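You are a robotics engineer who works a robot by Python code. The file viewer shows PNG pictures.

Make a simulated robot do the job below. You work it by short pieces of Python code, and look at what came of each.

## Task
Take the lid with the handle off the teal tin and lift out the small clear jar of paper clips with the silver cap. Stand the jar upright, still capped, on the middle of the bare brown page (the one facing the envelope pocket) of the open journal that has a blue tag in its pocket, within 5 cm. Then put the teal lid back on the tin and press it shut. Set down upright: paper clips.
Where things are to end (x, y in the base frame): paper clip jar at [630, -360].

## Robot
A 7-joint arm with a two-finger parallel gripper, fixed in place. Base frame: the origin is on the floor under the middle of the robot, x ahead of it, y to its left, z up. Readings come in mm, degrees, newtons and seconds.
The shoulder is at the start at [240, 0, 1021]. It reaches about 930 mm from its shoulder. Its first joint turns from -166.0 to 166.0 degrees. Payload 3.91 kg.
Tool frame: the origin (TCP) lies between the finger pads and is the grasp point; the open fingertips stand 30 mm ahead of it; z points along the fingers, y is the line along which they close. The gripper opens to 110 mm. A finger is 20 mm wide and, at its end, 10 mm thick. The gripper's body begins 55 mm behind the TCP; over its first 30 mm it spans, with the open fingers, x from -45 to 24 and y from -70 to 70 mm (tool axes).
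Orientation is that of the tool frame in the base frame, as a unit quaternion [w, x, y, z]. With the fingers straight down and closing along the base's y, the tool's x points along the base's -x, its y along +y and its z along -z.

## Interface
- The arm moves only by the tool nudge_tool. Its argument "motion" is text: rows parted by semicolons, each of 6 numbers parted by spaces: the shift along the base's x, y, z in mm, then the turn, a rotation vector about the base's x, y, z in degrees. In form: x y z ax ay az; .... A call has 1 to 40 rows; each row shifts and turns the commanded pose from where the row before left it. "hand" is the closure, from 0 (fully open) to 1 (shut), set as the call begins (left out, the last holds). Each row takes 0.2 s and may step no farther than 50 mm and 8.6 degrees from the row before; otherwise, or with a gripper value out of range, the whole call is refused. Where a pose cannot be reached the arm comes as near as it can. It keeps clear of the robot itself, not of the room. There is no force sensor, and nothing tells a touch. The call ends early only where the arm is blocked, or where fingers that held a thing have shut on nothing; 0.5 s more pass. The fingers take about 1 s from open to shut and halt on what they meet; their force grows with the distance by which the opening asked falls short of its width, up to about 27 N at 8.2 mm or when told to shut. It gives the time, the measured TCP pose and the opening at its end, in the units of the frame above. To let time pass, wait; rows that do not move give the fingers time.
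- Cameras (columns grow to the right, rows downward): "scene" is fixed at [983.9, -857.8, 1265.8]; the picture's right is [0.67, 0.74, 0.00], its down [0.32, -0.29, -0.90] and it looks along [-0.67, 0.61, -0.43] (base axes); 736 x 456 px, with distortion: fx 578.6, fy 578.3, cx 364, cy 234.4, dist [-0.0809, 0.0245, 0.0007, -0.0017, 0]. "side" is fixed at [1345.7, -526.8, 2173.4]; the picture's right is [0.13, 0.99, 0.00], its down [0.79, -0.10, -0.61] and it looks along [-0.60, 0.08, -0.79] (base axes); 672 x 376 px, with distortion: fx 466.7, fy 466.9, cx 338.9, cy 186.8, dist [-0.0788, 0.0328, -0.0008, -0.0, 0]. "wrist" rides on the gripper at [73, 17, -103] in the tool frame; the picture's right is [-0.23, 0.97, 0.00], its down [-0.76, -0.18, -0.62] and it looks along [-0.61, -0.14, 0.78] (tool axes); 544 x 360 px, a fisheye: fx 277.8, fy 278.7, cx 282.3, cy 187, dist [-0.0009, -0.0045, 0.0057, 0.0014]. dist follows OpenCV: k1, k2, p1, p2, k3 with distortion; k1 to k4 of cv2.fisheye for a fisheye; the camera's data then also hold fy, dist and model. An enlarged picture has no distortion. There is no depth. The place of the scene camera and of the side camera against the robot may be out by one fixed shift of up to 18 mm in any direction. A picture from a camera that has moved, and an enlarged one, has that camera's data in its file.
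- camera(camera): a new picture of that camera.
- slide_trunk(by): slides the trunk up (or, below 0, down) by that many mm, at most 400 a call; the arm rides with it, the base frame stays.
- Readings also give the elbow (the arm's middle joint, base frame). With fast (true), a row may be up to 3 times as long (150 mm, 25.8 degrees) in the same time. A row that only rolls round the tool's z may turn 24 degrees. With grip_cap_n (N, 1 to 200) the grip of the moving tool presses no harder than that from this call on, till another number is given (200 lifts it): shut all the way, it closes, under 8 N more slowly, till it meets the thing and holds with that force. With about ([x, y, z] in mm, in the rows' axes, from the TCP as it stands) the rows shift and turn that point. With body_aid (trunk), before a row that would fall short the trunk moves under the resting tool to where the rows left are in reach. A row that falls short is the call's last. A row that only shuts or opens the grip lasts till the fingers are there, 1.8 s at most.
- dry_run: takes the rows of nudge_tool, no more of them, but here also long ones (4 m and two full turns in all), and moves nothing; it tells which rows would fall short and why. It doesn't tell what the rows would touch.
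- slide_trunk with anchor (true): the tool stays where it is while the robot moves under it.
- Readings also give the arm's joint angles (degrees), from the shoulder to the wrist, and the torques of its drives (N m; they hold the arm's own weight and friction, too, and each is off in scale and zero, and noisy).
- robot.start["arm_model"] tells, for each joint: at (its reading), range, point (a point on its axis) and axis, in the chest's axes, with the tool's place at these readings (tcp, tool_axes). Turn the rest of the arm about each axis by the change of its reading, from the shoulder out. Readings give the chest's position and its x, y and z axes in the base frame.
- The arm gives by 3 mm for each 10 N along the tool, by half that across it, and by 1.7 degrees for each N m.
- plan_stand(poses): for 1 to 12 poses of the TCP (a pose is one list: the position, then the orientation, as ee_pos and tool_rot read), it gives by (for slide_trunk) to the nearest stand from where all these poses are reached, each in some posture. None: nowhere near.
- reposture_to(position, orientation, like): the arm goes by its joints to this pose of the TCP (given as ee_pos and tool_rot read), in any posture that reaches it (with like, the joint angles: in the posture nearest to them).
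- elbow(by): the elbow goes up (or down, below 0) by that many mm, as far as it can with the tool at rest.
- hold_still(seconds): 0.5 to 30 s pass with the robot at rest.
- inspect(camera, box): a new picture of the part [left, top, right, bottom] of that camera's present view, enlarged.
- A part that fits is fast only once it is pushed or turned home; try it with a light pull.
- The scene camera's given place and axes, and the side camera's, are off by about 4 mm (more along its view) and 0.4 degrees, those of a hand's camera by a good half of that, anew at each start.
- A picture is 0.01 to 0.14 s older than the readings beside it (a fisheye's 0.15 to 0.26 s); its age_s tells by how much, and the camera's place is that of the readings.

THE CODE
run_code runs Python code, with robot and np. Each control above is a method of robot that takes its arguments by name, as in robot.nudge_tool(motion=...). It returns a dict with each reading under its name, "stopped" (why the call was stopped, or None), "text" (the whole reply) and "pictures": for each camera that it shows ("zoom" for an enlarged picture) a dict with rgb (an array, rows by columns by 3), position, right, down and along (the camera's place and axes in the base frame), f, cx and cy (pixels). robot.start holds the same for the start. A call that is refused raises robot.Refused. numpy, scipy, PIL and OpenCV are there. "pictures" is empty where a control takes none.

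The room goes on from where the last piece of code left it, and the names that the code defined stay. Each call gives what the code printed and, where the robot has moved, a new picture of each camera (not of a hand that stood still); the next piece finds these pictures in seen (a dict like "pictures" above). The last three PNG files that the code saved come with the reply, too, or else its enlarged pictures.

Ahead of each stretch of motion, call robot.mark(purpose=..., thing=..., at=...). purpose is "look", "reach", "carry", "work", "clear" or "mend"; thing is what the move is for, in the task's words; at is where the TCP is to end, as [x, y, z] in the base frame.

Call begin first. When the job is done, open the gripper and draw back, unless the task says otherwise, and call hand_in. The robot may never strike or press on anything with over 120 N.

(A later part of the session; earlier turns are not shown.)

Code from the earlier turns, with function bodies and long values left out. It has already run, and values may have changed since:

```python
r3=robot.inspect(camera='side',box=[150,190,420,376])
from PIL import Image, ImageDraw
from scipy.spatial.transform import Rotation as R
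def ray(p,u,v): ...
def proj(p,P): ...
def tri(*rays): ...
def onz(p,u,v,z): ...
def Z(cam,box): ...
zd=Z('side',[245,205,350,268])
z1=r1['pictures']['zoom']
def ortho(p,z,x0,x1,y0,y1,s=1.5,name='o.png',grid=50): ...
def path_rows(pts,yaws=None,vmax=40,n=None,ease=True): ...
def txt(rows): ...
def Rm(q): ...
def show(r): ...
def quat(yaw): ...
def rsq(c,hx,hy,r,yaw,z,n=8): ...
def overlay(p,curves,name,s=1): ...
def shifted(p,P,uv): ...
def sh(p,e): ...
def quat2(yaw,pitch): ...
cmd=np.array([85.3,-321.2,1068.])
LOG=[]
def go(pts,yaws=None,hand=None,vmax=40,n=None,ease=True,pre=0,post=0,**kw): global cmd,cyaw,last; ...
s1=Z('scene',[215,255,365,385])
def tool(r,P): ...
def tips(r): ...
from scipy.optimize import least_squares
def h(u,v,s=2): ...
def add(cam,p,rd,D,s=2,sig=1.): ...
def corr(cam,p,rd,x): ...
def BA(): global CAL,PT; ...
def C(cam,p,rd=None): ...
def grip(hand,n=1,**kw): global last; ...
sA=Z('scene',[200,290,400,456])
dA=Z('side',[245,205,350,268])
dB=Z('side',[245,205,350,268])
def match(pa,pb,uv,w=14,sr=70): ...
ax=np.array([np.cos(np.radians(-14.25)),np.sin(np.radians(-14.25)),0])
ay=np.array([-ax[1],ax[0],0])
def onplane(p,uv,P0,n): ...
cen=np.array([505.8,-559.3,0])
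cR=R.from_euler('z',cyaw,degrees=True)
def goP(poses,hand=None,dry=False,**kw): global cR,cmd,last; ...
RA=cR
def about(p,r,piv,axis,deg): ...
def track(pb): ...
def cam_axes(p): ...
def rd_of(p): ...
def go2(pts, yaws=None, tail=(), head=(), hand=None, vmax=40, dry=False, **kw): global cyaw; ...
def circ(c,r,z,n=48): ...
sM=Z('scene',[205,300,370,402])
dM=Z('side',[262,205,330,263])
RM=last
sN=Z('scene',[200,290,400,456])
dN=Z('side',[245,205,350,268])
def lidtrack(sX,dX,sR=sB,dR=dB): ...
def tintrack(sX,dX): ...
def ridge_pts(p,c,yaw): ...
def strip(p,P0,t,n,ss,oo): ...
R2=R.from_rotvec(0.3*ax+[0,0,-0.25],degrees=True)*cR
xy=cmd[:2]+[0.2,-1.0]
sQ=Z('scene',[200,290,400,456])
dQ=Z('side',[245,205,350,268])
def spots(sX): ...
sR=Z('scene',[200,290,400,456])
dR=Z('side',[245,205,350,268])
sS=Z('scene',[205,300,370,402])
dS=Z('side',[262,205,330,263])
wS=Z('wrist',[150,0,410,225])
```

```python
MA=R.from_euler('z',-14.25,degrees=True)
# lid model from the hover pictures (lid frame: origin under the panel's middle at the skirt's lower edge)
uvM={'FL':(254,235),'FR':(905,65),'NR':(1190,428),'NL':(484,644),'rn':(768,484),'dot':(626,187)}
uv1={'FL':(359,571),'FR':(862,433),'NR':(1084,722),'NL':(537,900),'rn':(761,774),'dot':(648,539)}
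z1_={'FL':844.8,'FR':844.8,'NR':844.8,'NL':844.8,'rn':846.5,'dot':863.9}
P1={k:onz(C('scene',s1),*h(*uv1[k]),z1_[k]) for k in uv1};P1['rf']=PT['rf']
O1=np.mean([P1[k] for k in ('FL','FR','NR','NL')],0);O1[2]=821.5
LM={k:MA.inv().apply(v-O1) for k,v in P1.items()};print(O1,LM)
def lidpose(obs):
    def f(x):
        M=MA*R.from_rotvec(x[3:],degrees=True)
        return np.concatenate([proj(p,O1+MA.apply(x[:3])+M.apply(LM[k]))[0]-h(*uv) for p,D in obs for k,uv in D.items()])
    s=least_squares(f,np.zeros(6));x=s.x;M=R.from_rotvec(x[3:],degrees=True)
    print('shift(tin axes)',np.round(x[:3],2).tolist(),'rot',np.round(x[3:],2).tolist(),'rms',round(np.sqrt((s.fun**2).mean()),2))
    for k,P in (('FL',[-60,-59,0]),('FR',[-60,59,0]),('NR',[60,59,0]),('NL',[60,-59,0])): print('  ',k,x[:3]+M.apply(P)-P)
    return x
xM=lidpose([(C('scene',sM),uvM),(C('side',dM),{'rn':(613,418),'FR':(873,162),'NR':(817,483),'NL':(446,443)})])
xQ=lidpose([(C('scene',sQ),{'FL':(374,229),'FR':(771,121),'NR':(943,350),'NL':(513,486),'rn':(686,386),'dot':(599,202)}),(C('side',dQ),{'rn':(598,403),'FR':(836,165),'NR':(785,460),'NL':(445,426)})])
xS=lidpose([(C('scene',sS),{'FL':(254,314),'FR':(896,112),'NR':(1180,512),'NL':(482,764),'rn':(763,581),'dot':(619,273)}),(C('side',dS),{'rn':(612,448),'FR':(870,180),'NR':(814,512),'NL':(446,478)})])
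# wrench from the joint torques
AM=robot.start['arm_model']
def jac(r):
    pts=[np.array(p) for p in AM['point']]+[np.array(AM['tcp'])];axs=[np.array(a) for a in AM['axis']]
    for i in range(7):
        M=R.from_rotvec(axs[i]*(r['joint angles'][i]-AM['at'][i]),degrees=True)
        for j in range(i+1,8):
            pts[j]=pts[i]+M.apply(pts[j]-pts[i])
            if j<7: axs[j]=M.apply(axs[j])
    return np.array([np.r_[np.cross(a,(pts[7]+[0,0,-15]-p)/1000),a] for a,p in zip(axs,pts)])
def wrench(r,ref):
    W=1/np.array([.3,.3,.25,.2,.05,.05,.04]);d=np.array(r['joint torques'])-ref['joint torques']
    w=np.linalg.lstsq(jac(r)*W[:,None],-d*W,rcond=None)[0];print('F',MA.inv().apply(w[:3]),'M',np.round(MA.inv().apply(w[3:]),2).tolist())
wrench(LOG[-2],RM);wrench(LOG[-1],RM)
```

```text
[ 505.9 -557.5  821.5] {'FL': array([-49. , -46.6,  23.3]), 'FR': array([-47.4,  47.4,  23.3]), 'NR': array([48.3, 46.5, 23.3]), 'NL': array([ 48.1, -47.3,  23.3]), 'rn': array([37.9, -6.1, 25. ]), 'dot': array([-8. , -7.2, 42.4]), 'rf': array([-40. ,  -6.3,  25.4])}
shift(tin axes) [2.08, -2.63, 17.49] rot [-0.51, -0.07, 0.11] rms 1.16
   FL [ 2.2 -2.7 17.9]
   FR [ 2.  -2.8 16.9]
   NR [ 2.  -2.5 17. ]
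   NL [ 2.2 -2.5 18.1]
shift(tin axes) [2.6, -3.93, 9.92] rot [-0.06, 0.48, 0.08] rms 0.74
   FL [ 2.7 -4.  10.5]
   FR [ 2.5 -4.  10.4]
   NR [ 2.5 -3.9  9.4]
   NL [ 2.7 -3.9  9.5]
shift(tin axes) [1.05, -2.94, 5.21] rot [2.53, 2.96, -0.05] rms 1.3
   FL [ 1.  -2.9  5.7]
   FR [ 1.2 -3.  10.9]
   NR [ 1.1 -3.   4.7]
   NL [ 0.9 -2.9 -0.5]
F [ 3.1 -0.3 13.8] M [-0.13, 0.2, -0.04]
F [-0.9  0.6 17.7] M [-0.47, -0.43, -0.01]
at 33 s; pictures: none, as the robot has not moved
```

```python
p1=np.r_[xy,883.5]-1.0*ax+0.6*ay
robot.mark(purpose='mend',thing='teal lid',at=[float(v) for v in p1])
goP([(np.r_[xy,876],R2),(np.r_[xy,881],R2),(np.r_[xy,883.5]-0.4*ax+0.2*ay,R2),(p1,R2)])
sU=Z('scene',[205,300,370,402]);dU=Z('side',[262,205,330,263]);wU=Z('wrist',[150,0,410,225]);RU=last
sU2=Z('scene',[200,290,400,456]);spots(sU2);wrench(last,RM)
overlay(sU,[],'a.png',2);overlay(dU,[],'b.png',2);overlay(wU,[],'c.png',2)
```

```text
stopped None t 33.5 pos [502.5, -564.1, 885.3] rot [0.34, -0.23, -14.48] open 17.5
 q [29.6, 94.8, 86.4, 71.0, 86.8, 95.2, 93.6] tau [-0.68, 19.63, -8.63, -0.2, -0.23, -0.04, 0.06] elbow [533.0, -211.3, 1056.4] chest [140.2, -0.0, 1024.6]
spot 0.98 [0.  0.2 0.9]
spot3 0.97 [0.  0.1 1.1]
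spot4 0.95 [0.  0.1 1. ]
F [-2.6  4.1 -1.5] M [-1.07, -0.61, 0.05]
at 34 s; pictures: scene, wrist, side, a.png, b.png, c.png
```

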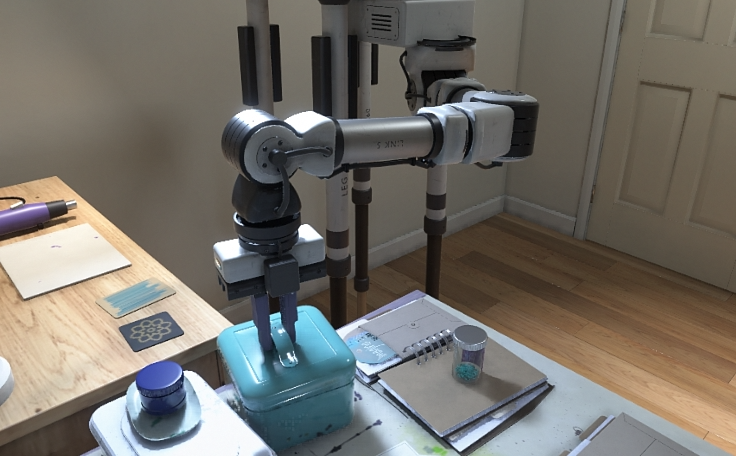

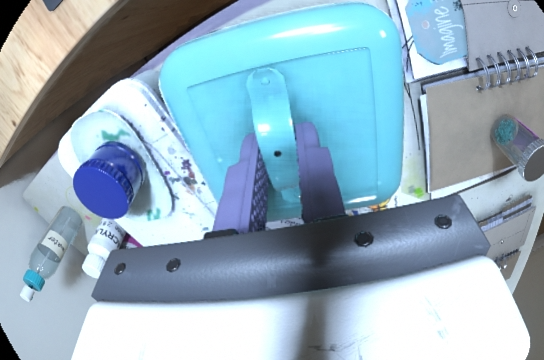

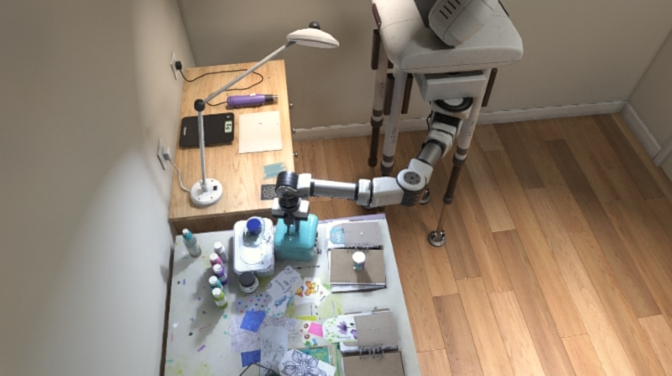

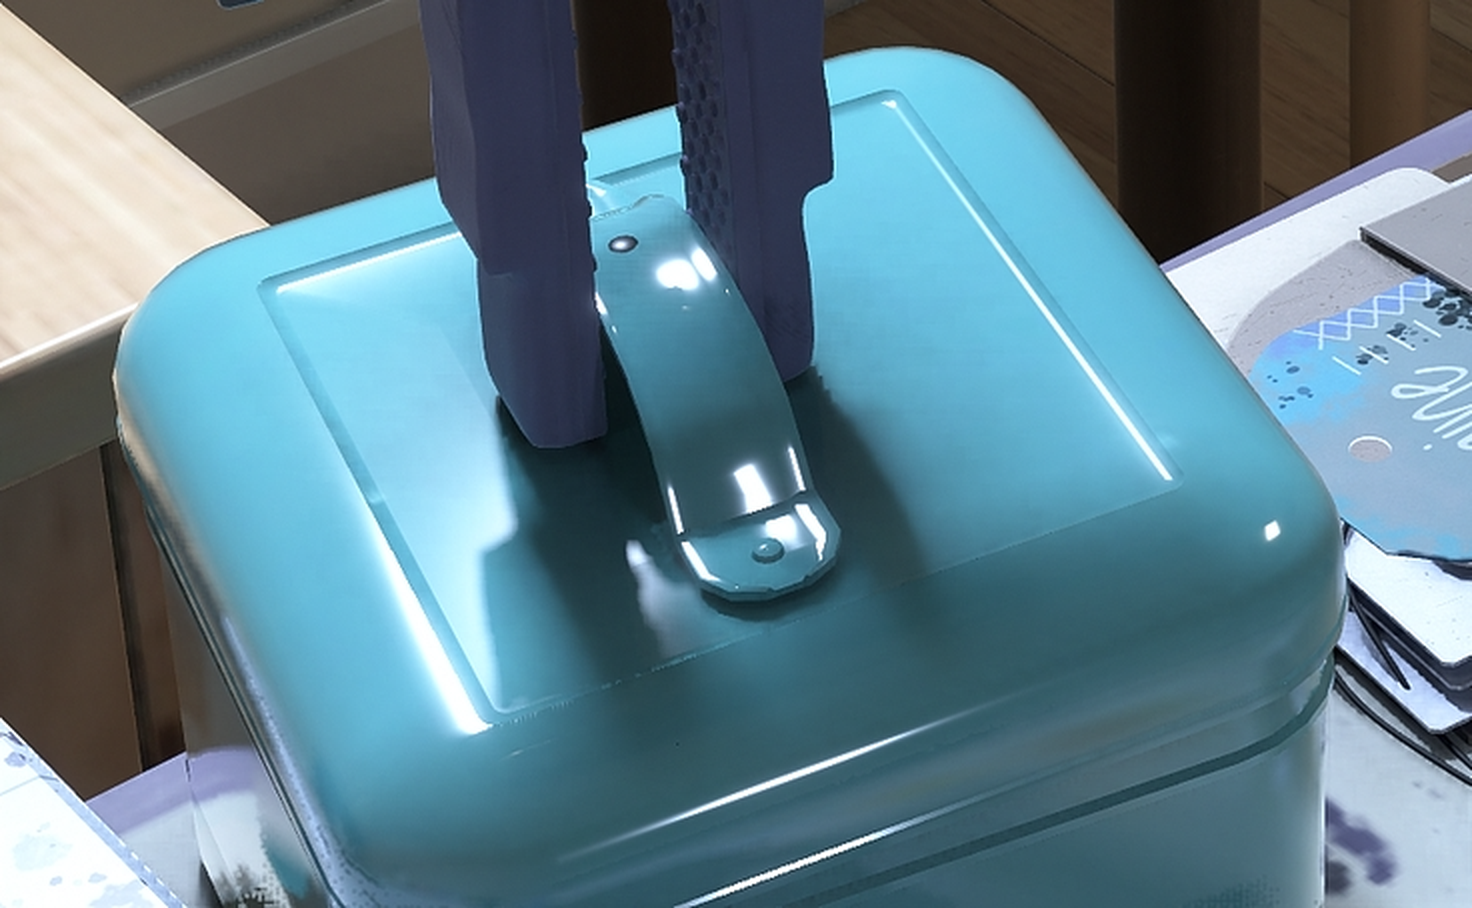

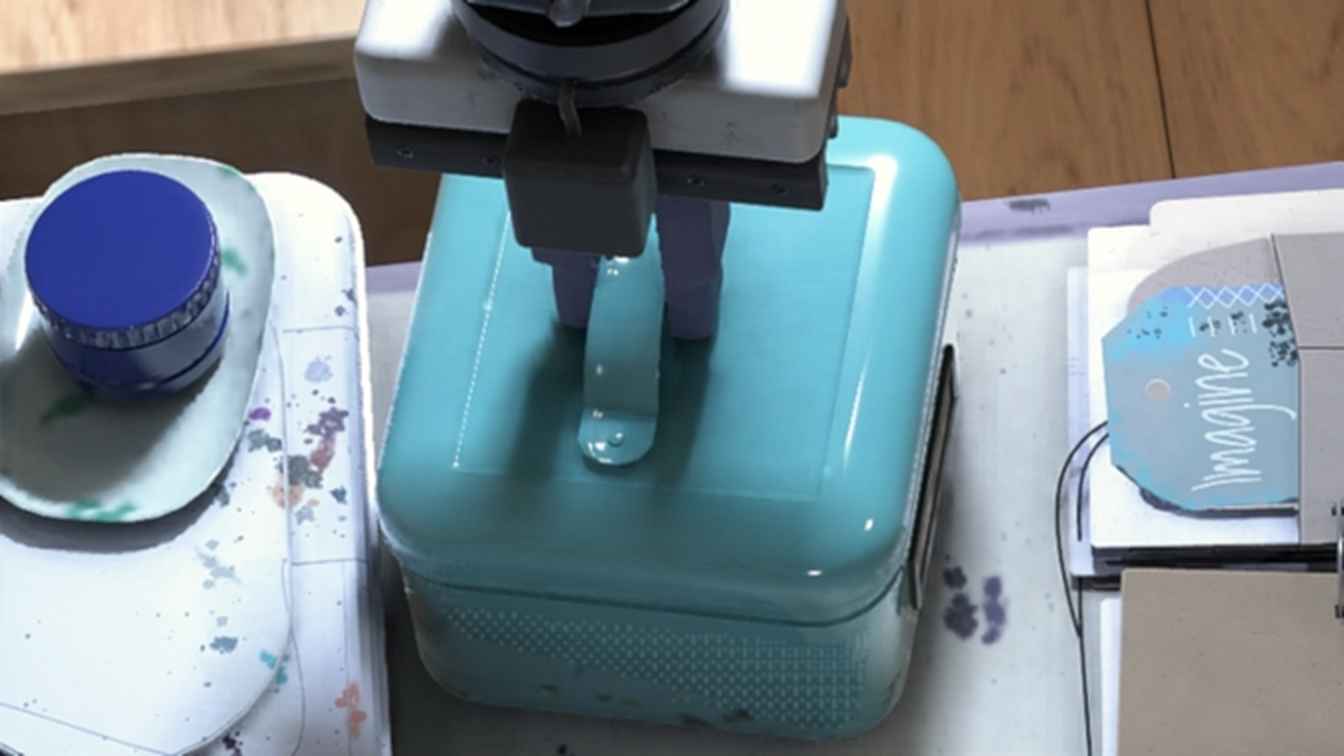

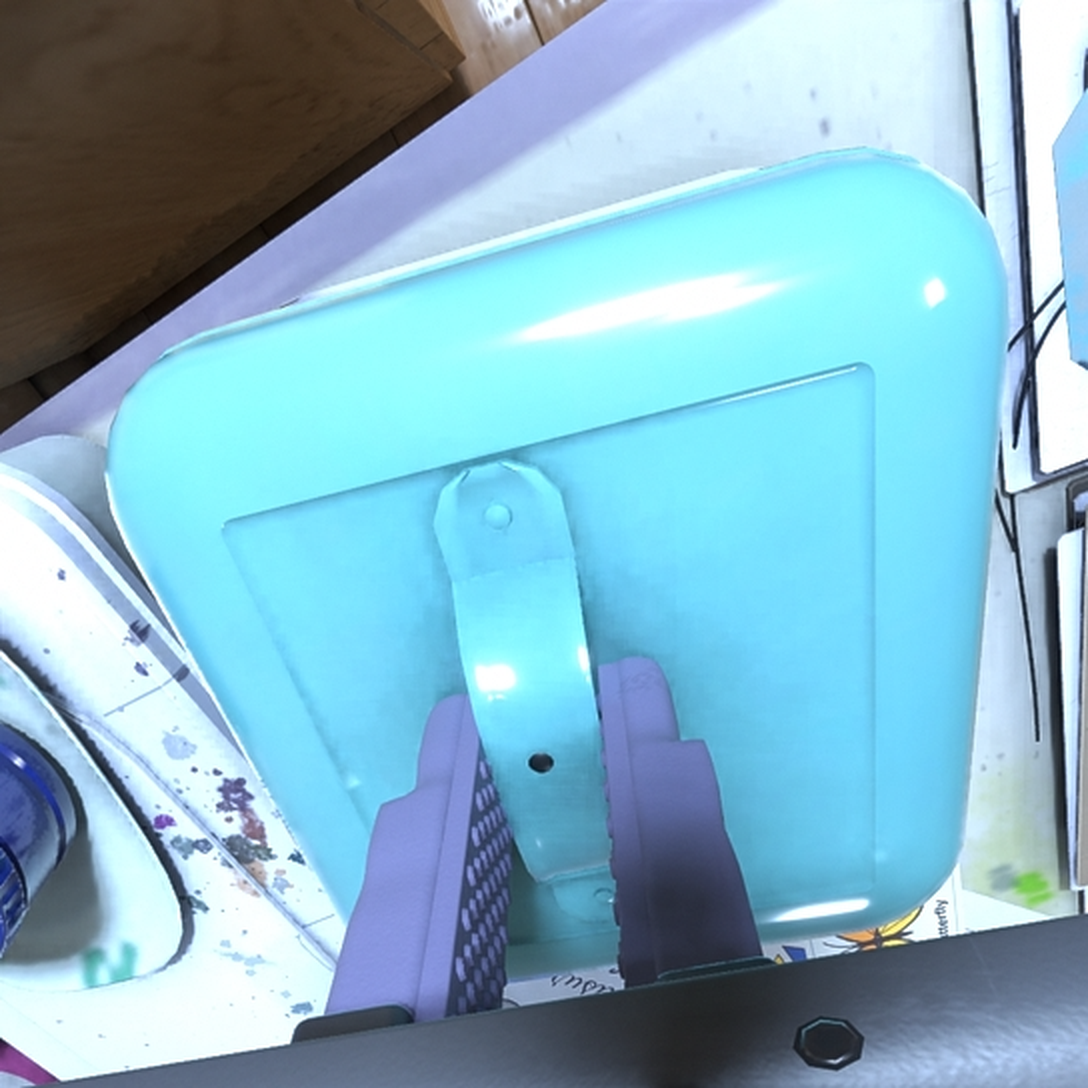

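```python
xU=lidpose([(C('scene',sU),{'FL':(257,283),'FR':(900,86),'NR':(1185,483),'NL':(487,729),'rn':(767,549),'dot':(623,243)}),(C('side',dU),{'rn':(615,438),'FR':(873,170),'NR':(817,502),'NL':(449,467)})])
rA=(match(dB,dA,h(603,369),w=8)[0]+.5)*2-.5;print(rA)
xA=lidpose([(C('scene',sA),{'FL':(383,259),'FR':(776,149),'NR':(947,379),'NL':(522,516),'rn':(694,415),'dot':(606,232)}),(C('side',dA),{'rn':tuple(rA)})])
dU2=Z('side',[245,205,350,268])
TP=[]
cA=O1+MA.apply(xA[:3])
for a in (h(897,738),h(850,778),h(760,790),h(680,808)): TP.append(('scene',np.array(a),onplane(C('scene',sA),a,cA+66.8*ax,ax),10))
for a in (h(908,326),h(880,552)): TP.append(('side',np.array(a),onz(C('side',dA),*a,800),5))
for a in (h(715,657),h(680,662)): TP.append(('side',np.array(a),onz(C('side',dA),*a,766),7))
def tinpose(sX,dX):
    ob=[]
    for cam,a,P,w in TP:
        pa,pb=(sA,sX) if cam=='scene' else (dA,dX)
        m,q=match(pa,pb,a,w=w,sr=9);D=MA.inv().apply(onz(C(cam,pb),*m,P[2])-P);L=MA.inv().apply(P-cA)
        print('  ',cam,round(q,2),L[:2],np.round(D[:2],2).tolist())
        if q>.8: ob.append((L,D))
    s=least_squares(lambda x:np.concatenate([[x[0]-np.radians(x[2])*L[1]-D[0],x[1]+np.radians(x[2])*L[0]-D[1]] for L,D in ob]),np.zeros(3),loss='soft_l1',f_scale=.3)
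    print('tin vs A',np.round(s.x,2).tolist(),'abs',np.round(s.x+xA[[0,1,5]],2).tolist());return s.x+xA[[0,1,5]]
tN=tinpose(sN,dN);tU=tinpose(sU2,dU2);t0=tinpose(z1,zd)
Image.fromarray(np.hstack([dA['rgb'][:,180:480],dU2['rgb'][:,180:480]])).resize((1500,945),Image.LANCZOS).save('a.png')
```

```text
shift(tin axes) [0.5, -2.07, 9.32] rot [2.13, 2.9, 0.01] rms 1.27
   FL [ 0.5 -2.1 10.2]
   FR [ 0.6 -2.2 14.5]
   NR [ 0.5 -2.   8.5]
   NL [ 0.4 -2.   4.1]
[609.4 414.5]
shift(tin axes) [0.2, -1.91, -0.1] rot [0.15, 0.29, -0.08] rms 0.73
   FL [ 0.1 -1.8  0.1]
   FR [ 0.3 -1.8  0.4]
   NR [ 0.3 -2.  -0.2]
   NL [ 0.1 -2.  -0.6]
   scene 0.98 [66.8 24.2] [1.14, -0.96]
   scene 0.97 [66.8 12.9] [1.06, -1.3]
   scene 0.94 [66.8 -7.5] [1.01, -1.28]
   scene 0.84 [ 66.8 -25.2] [0.69, -0.89]
   side 0.88 [-28.4  65.1] [1.65, -0.84]
   side 0.97 [45.8 67.8] [1.38, -0.98]
   side 0.97 [65.7 22.1] [1.13, -1.19]
   side 0.98 [68.4 12.6] [1.14, -0.7]
tin vs A [1.03, -0.77, -0.29] abs [1.23, -2.68, -0.37]
   scene 0.99 [66.8 24.2] [0.17, -0.6]
   scene 0.96 [66.8 12.9] [0.01, -0.65]
   scene 0.95 [66.8 -7.5] [-0.02, -0.36]
   scene 0.92 [ 66.8 -25.2] [-0.07, -0.3]
   side 0.93 [-28.4  65.1] [0.31, -0.09]
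   side 0.95 [45.8 67.8] [0.44, -0.35]
   side 0.99 [65.7 22.1] [0.16, -0.6]
   side 0.99 [68.4 12.6] [0.07, -0.63]
tin vs A [0.03, -0.19, -0.28] abs [0.23, -2.11, -0.37]
   scene 0.98 [66.8 24.2] [0.08, 2.07]
   scene 0.97 [66.8 12.9] [-0.02, 2.08]
   scene 0.93 [66.8 -7.5] [-0.08, 2.13]
   scene 0.88 [ 66.8 -25.2] [-0.13, 2.12]
   side 0.96 [-28.4  65.1] [0.01, 2.15]
   side 0.91 [45.8 67.8] [0.1, 2.19]
   side 0.98 [65.7 22.1] [-0.06, 2.03]
   side 0.99 [68.4 12.6] [-0.14, 1.79]
tin vs A [-0.07, 2.16, -0.09] abs [0.13, 0.25, -0.17]
at 34 s; pictures: a.png
```

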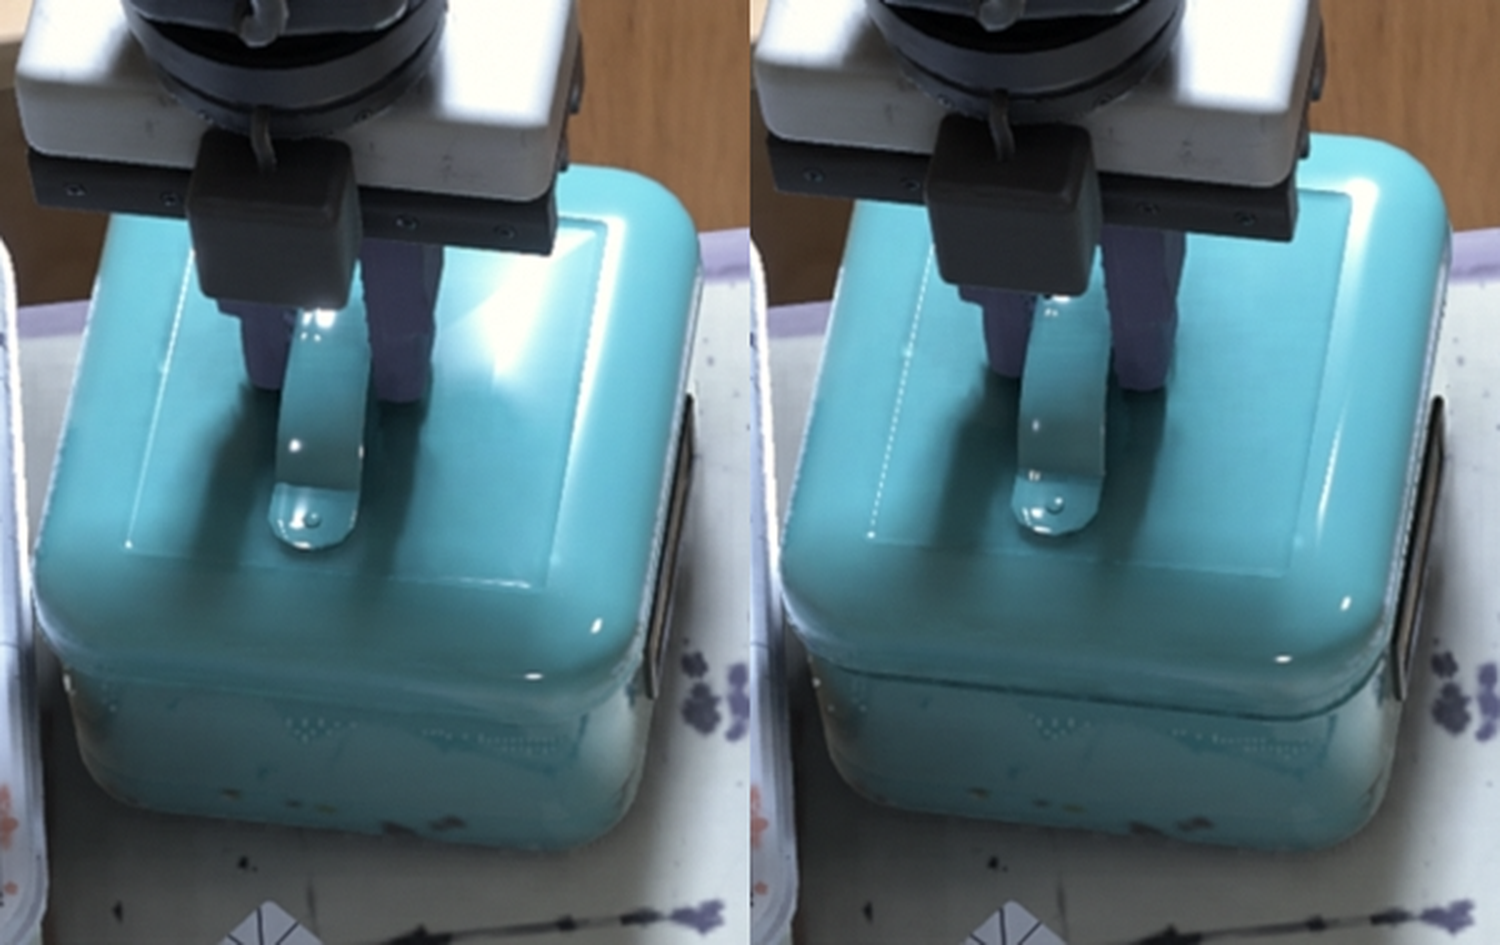

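```python
Lc=O1+MA.apply(xU[:3]);w=MA.apply([-2.0,-2.7,-0.3]);p0,r0=cmd.copy(),cR
def lev(f,dz):
    M=R.from_rotvec(w*f,degrees=True)
    return (Lc+M.apply(p0-Lc)+MA.apply([-0.5,0.15,0])*min(1,3*f)+[0,0,dz],M*r0)
poses=[lev(.2,-.6),lev(.4,-1.6),lev(.6,-2.8),lev(.8,-4.2),lev(1,-6),lev(1,-8),lev(1,-9.3)]
robot.mark(purpose='work',thing='teal lid',at=[float(v) for v in lev(1,-19)[0]])
goP(poses)
sV=Z('scene',[205,300,370,402]);dV=Z('side',[262,205,330,263]);RV=last
sV2=Z('scene',[200,290,400,456]);dV2=Z('side',[245,205,350,268]);wrench(last,RM);tinpose(sV2,dV2)
overlay(sV2,[],'a.png',2);overlay(dV2,[],'b.png',2)
```

```text
stopped None t 35.1 pos [500.3, -562.2, 877.8] rot [-1.95, -2.53, -14.83] open 17.5
 q [27.5, 94.4, 87.0, 75.9, 89.2, 92.3, 91.2] tau [-0.43, 15.75, -6.7, 0.58, -0.02, -0.29, -0.03] elbow [542.6, -195.6, 1054.9] chest [140.1, 0.2, 1024.9]
F [-0.1  1.8  6.2] M [-0.28, 0.19, -0.05]
   scene 0.99 [66.8 24.2] [-1.32, -0.26]
   scene 0.97 [66.8 12.9] [-1.53, -0.3]
   scene 0.94 [66.8 -7.5] [-1.7, -0.39]
   scene 0.92 [ 66.8 -25.2] [-1.84, -0.16]
   side 0.98 [-28.4  65.1] [-0.66, 0.64]
   side 0.94 [45.8 67.8] [-1.05, -0.05]
   side 0.98 [65.7 22.1] [-1.33, -0.24]
   side 0.97 [68.4 12.6] [-1.46, -0.01]
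tin vs A [-1.58, 0.41, -0.56] abs [-1.38, -1.5, -0.64]
at 35 s; pictures: scene, wrist, side, a.png, b.png
```

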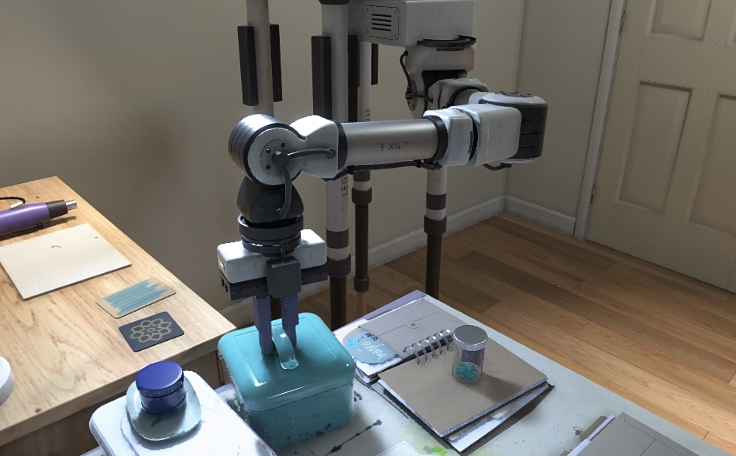

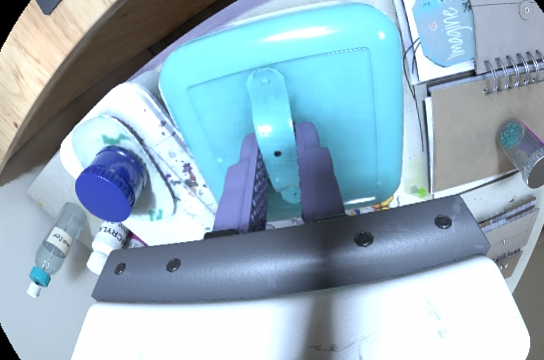

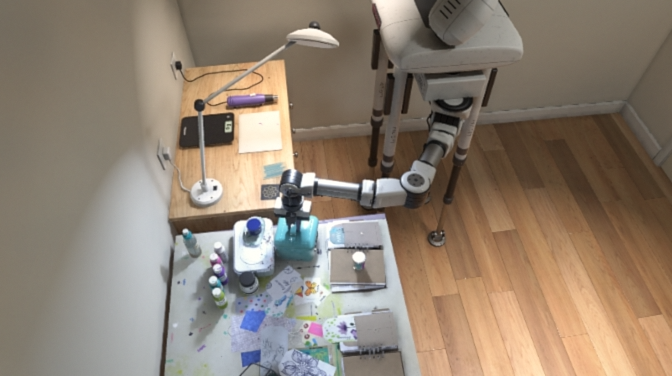

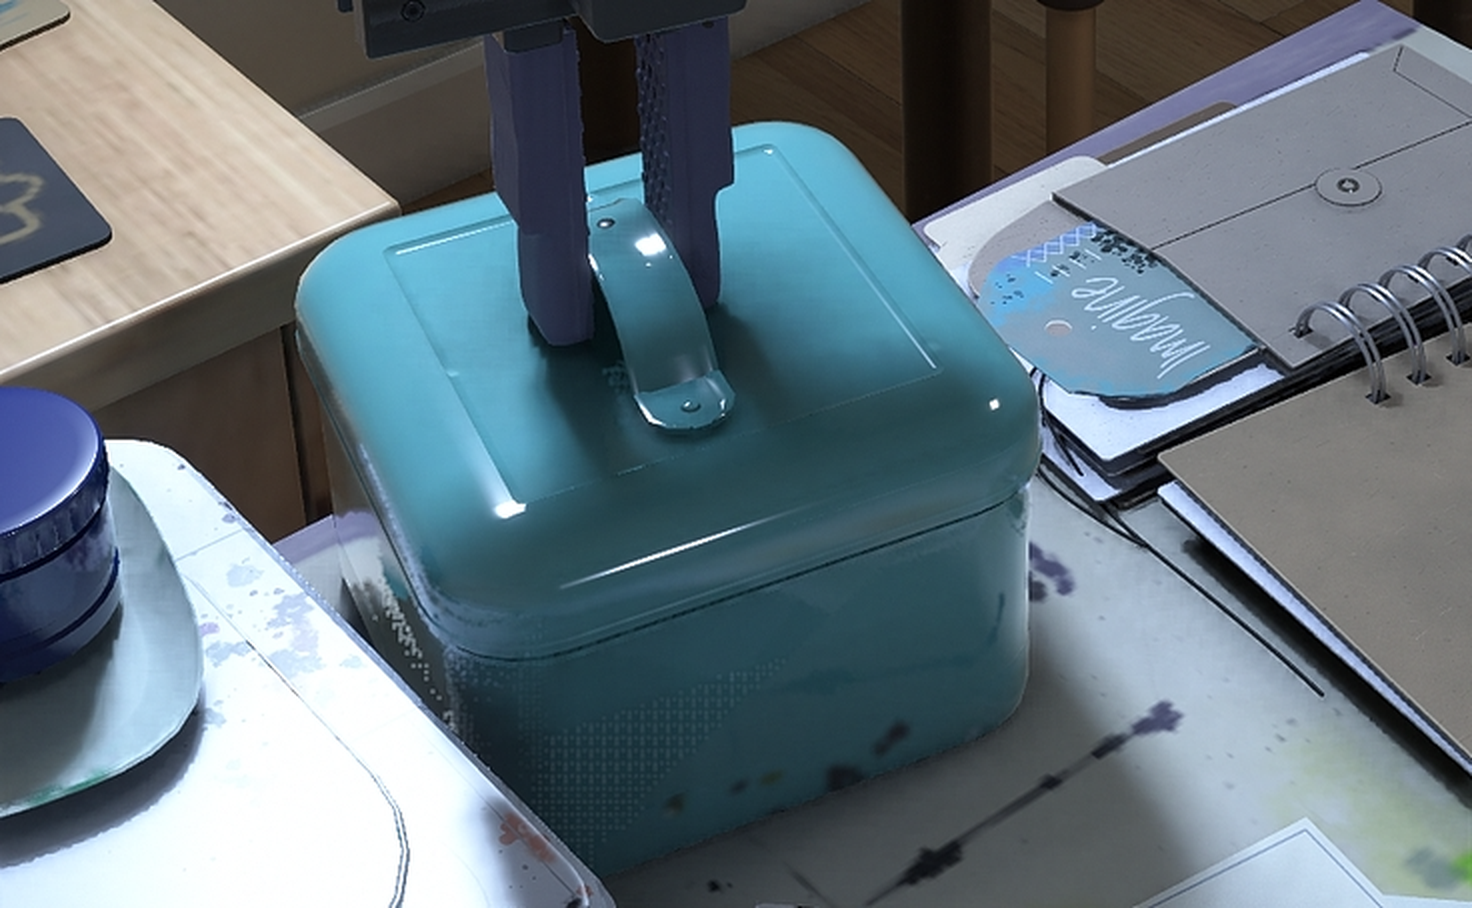

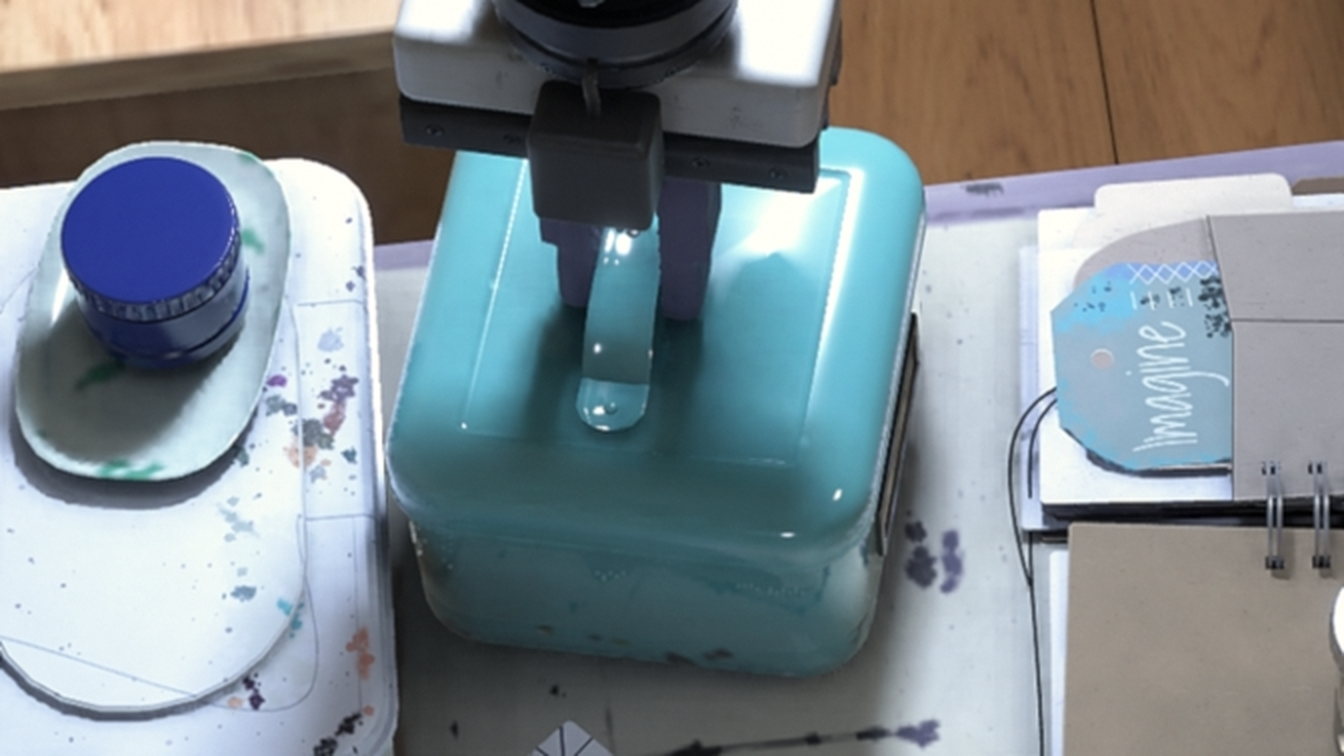

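```python
xV=lidpose([(C('scene',sV2),{'FL':(384,248),'FR':(776,142),'NR':(943,369),'NL':(516,504),'rn':(690,405),'dot':(605,223)}),(C('side',dV2),{'rn':(611,409)})])
goP([lev(1,z) for z in (-12,-15,-17,-18.5)])
sW=Z('scene',[200,290,400,456]);dW=Z('side',[245,205,350,268]);wrench(last,RM);tinpose(sW,dW)
overlay(sW,[],'a.png',2);overlay(dW,[],'b.png',2)
```

```text
shift(tin axes) [-1.31, -1.62, 1.27] rot [0.17, 0.09, -0.66] rms 0.42
   FL [-2.  -0.9  1.2]
   FR [-0.6 -0.9  1.5]
   NR [-0.6 -2.3  1.4]
   NL [-2.  -2.3  1. ]
stopped None t 36.1 pos [499.3, -562.9, 878.4] rot [-2.07, -2.64, -14.94] open 17.5
 q [27.5, 94.3, 87.1, 75.9, 89.4, 92.1, 91.3] tau [-0.11, 8.47, -1.13, 0.98, -0.38, -0.46, -0.04] elbow [542.0, -195.6, 1052.5] chest [139.7, 0.1, 1025.4]
F [ 0.2  2.3 21.2] M [-0.11, 0.07, -0.05]
   scene 0.98 [66.8 24.2] [-1.35, -0.13]
   scene 0.96 [66.8 12.9] [-1.61, -0.13]
   scene 0.95 [66.8 -7.5] [-1.67, 0.0]
   scene 0.92 [ 66.8 -25.2] [-1.92, 0.01]
   side 0.98 [-28.4  65.1] [-1.09, 0.91]
   side 0.96 [45.8 67.8] [-1.06, 0.27]
   side 0.97 [65.7 22.1] [-1.44, 0.04]
   side 0.96 [68.4 12.6] [-1.56, 0.48]
tin vs A [-1.66, 0.64, -0.53] abs [-1.46, -1.27, -0.61]
at 36 s; pictures: scene, wrist, side, a.png, b.png
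```

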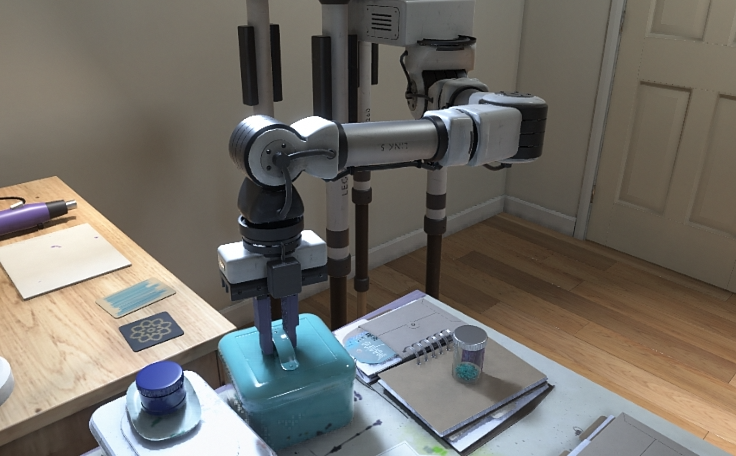

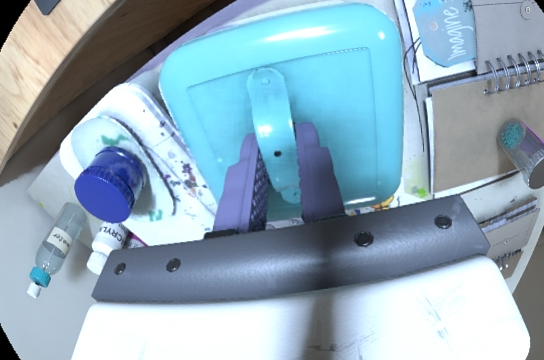

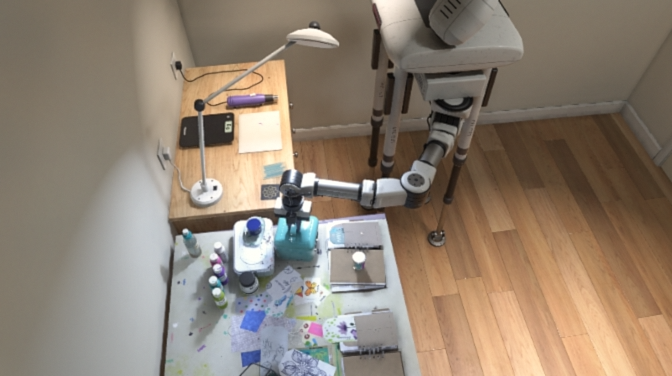

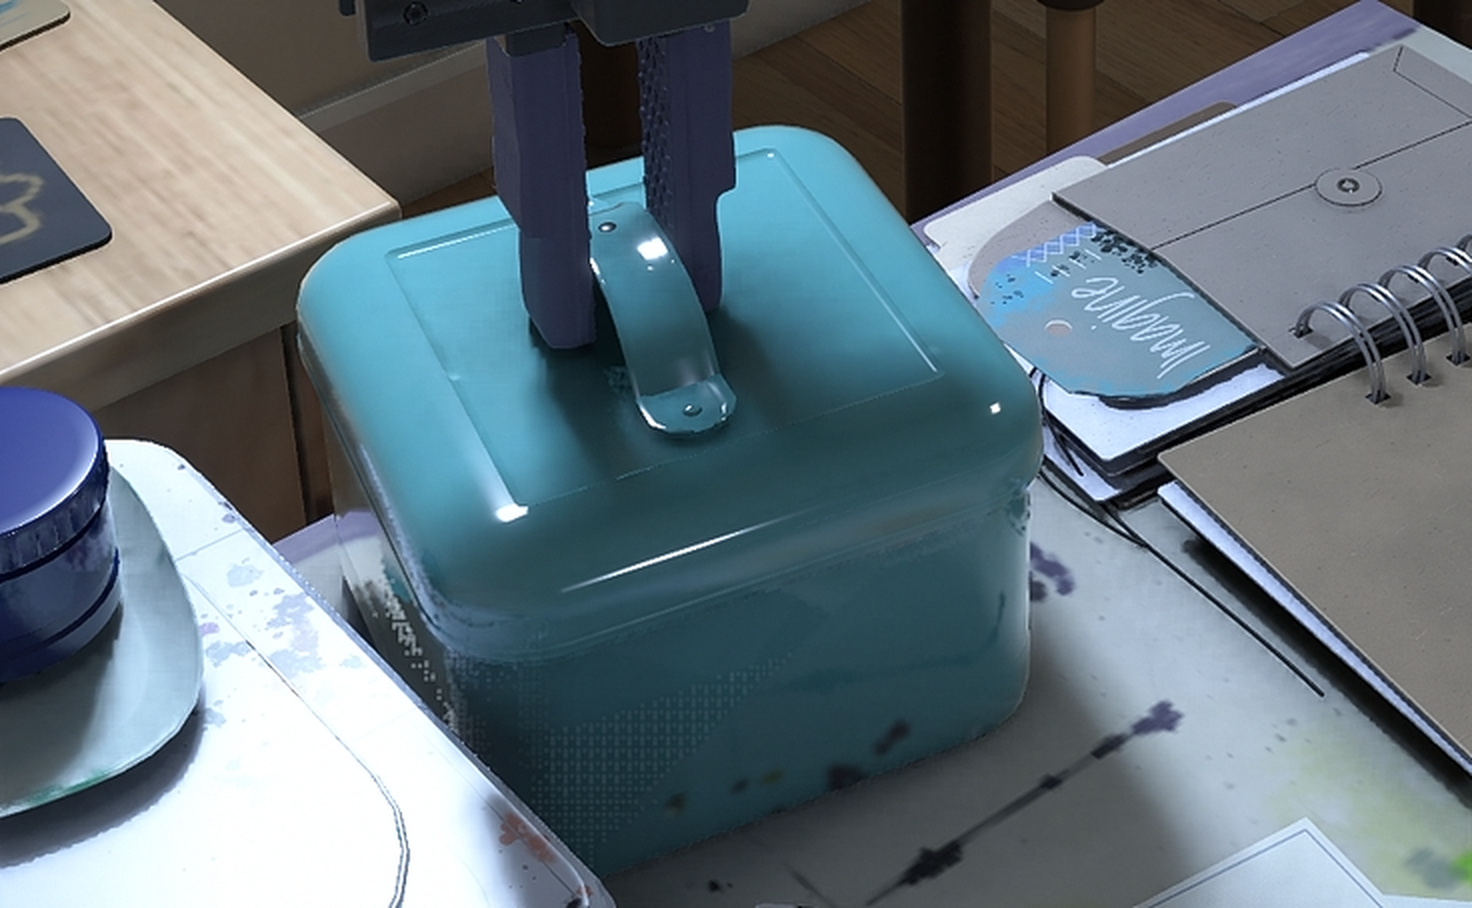

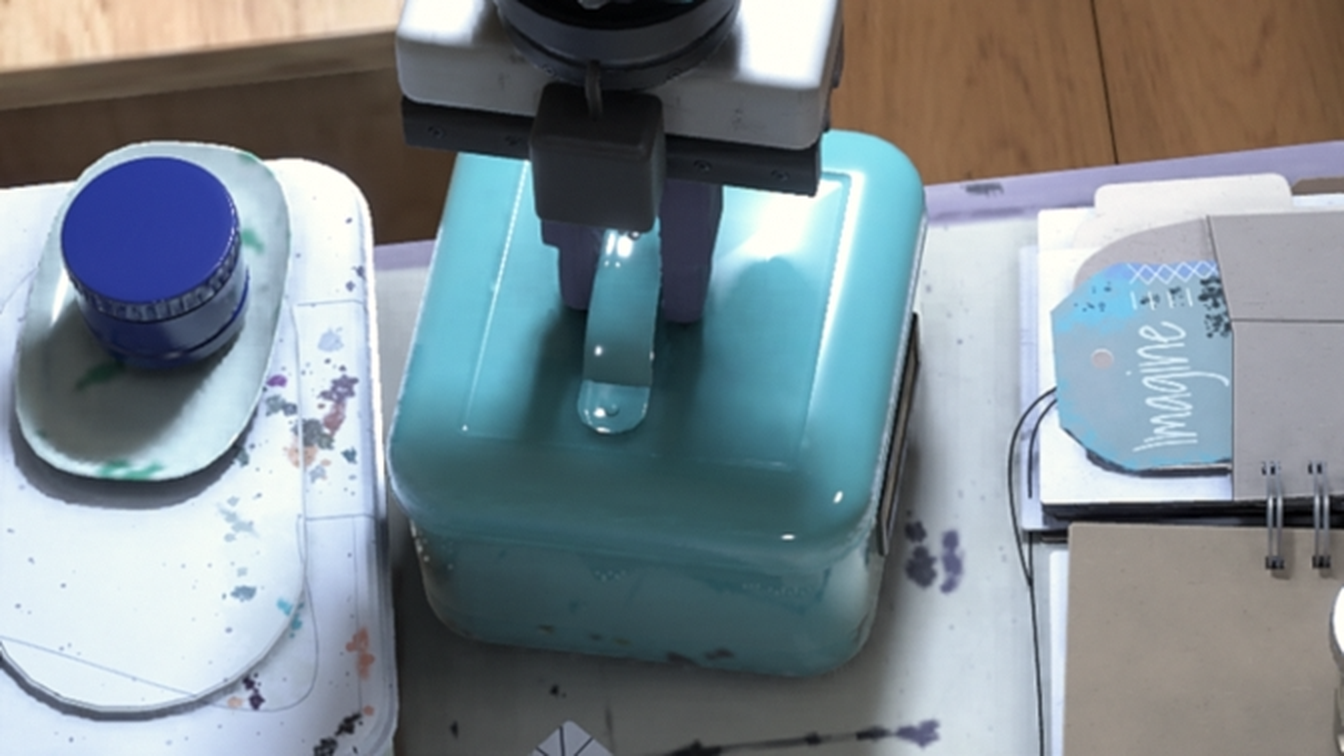

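```python
xW=lidpose([(C('scene',sW),{'FL':(386,251),'FR':(778,146),'NR':(944,373),'NL':(519,508),'rn':(692,409),'dot':(607,227)}),(C('side',dW),{'rn':(612,411)})])
robot.mark(purpose='work',thing='teal lid',at=[float(v) for v in lev(1,-5)[0]])
goP([lev(1,z) for z in (-14.5,-11,-8.5,-6.5,-5)])
sX=Z('scene',[200,290,400,456]);wrench(last,RM)
for nm,uv,off in (('tin spot',h(891,736),65.5),('tin spot3',h(845,776),65.5),('lid rivet',h(692,409),36),('lid dot',h(607,227),-10)):
    m,q=match(sW,sX,uv,w=9,sr=16);a=onplane(C('scene',sW),uv,cen+off*ax,ax);b=onplane(C('scene',sX),m,cen+off*ax,ax);print(nm,round(q,2),b-a)
overlay(sX,[],'a.png',2)
```

```text
shift(tin axes) [-1.28, -1.3, 0.17] rot [0.09, 0.13, -0.66] rms 0.41
   FL [-2.  -0.6  0.2]
   FR [-0.6 -0.6  0.4]
   NR [-0.6 -2.   0.1]
   NL [-2.  -2.  -0.1]
stopped None t 37.5 pos [499.9, -560.5, 878.0] rot [-1.95, -2.53, -14.83] open 17.5
 q [27.5, 94.6, 86.9, 76.0, 88.9, 92.4, 91.3] tau [-0.5, 19.94, -9.39, -0.2, -0.06, -0.18, -0.01] elbow [541.8, -197.7, 1055.1] chest [138.6, -1.0, 1025.7]
F [-2.1  4.2 -2.3] M [-0.97, -0.36, -0.04]
tin spot 0.98 [0.  0.2 2.2]
tin spot3 0.86 [0.1 0.3 1.9]
lid rivet 0.97 [0.  0.1 2. ]
lid dot 0.91 [0.1 0.2 2.2]
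at 37 s; pictures: scene, wrist, side, a.png
```

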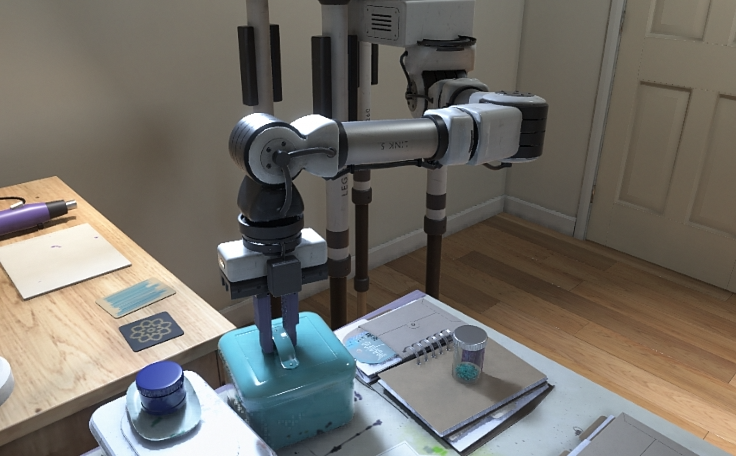

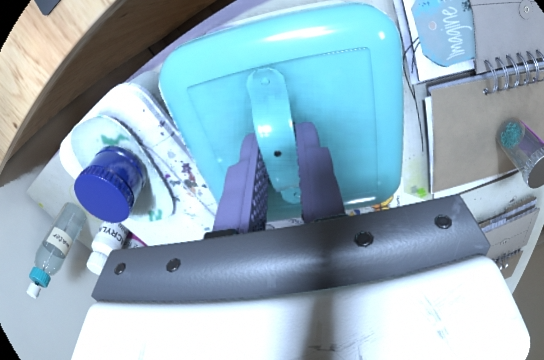

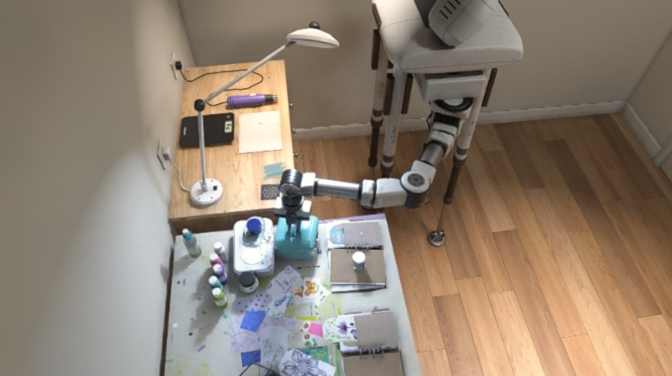

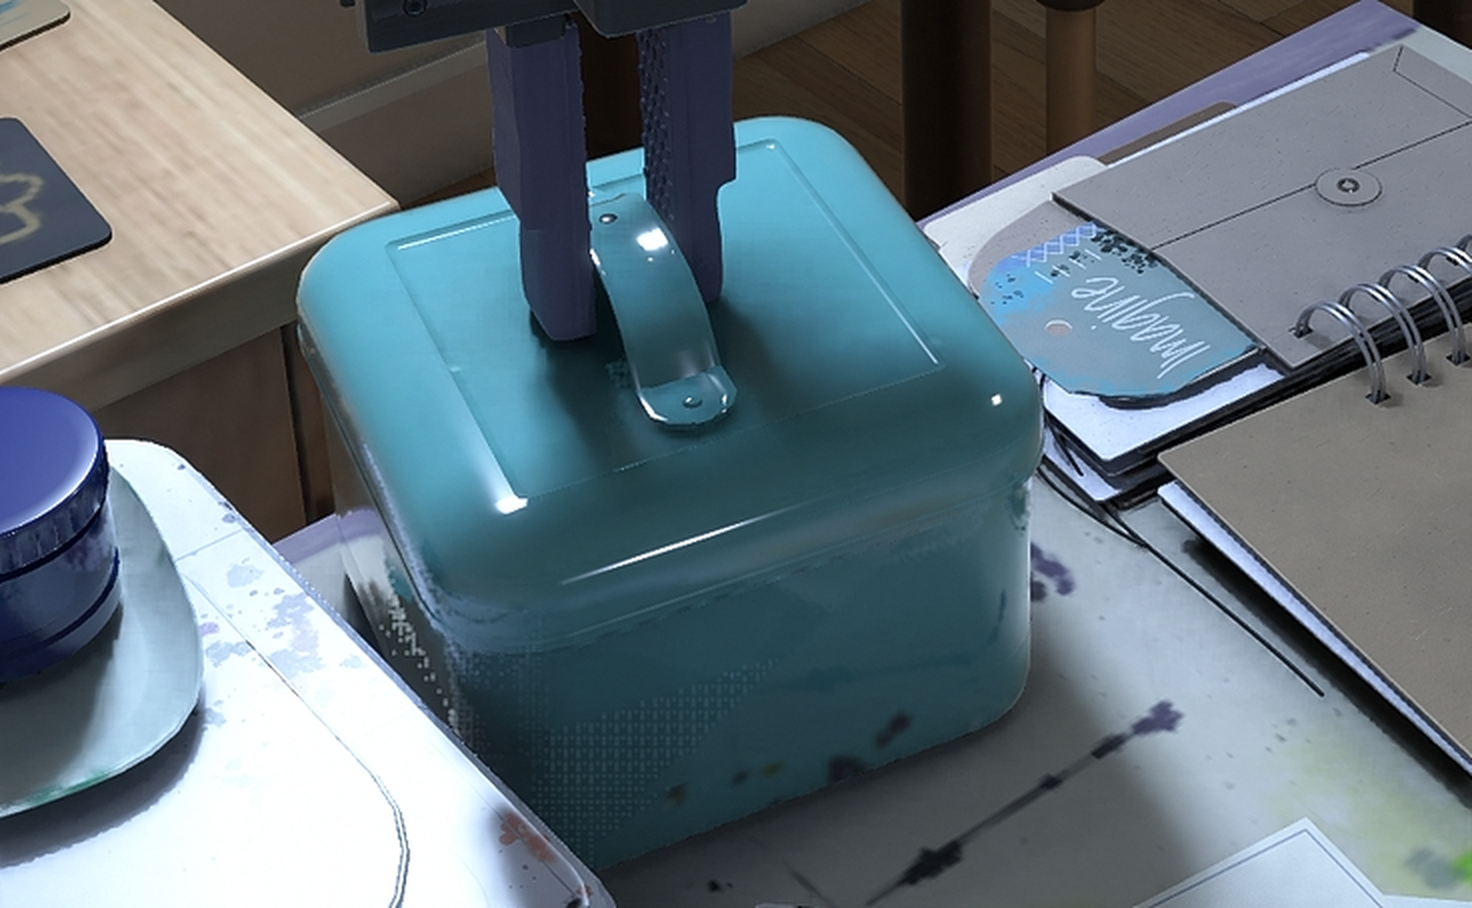

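```python
robot.mark(purpose='work',thing='teal lid',at=[float(v) for v in lev(1,-8.5)[0]])
goP([lev(1,z) for z in (-7,-8.5)])
robot.mark(purpose='clear',thing='teal lid',at=[485,-530,1005])
grip(0.4)
rows=np.array(path_rows([cmd,cmd+[0,0,45],[485,-530,1005]],vmax=34));P=cmd+np.cumsum(rows[:,:3],0)
wv=(RA*cR.inv()).as_rotvec();r0=cR
goP([(p,R.from_rotvec(wv*(p[2]-cmd[2])/(1005-cmd[2]))*r0) for p in P],hand=0.0)
sY=Z('scene',[200,280,570,456]);dY=Z('side',[220,190,410,310]);sZ=Z('scene',[200,290,400,456]);dZ=Z('side',[245,205,350,268]);tinpose(sZ,dZ)
J3=[626.5,-366]
cv=[circ(J3,21,834.5),circ(J3,19,770.8),np.array([[630,-360,770.8]])]
overlay(C('scene',sY),cv,'a.png',2);overlay(C('side',dY),cv,'b.png',2)
dAll=Z('side',[150,190,420,376]);Image.fromarray(np.hstack([r3['pictures']['zoom']['rgb'],dAll['rgb']])).save('c.png')
```

```text
stopped None t 38.1 pos [498.5, -563.7, 877.9] rot [-2.07, -2.53, -14.83] open 17.5
 q [27.6, 94.5, 87.1, 75.9, 89.1, 92.2, 91.3] tau [-1.43, 17.56, -7.82, 0.25, 0.03, -0.09, 0.04] elbow [544.7, -196.7, 1054.8] chest [138.5, -0.9, 1025.9]
stopped None t 39.1 pos [499.1, -562.4, 878.1] rot [-1.95, -2.53, -14.83] open 65.2
 q [27.6, 94.5, 87.1, 75.8, 89.0, 92.3, 91.4] tau [-1.18, 17.2, -7.17, 0.1, -0.09, 0.16, -0.04] elbow [542.0, -195.0, 1056.5] chest [138.3, -0.8, 1025.8]
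stopped None t 40.9 pos [484.3, -531.5, 1007.2] rot [-0.34, -0.11, -14.36] open 109.7
 q [26.0, 105.0, 80.3, 75.5, 77.8, 102.5, 90.3] tau [-0.44, 17.16, -8.34, -0.81, -0.22, -0.04, -0.02] elbow [537.7, -179.4, 1125.5] chest [138.4, -0.9, 1026.2]
   scene 0.99 [66.8 24.2] [-1.62, 4.11]
   scene 0.97 [66.8 12.9] [-1.83, 4.07]
   scene 0.94 [66.8 -7.5] [-2.14, 4.07]
   scene 0.86 [ 66.8 -25.2] [-2.53, 3.99]
   side 0.89 [-28.4  65.1] [1.79, 5.48]
   side 0.85 [45.8 67.8] [-1.18, 4.47]
   side 0.98 [65.7 22.1] [-1.63, 4.1]
   side 0.98 [68.4 12.6] [-1.8, 4.15]
tin vs A [-2.01, 5.14, -0.92] abs [-1.81, 3.23, -1.0]
at 41 s; pictures: scene, wrist, side, a.png, b.png, c.png
```

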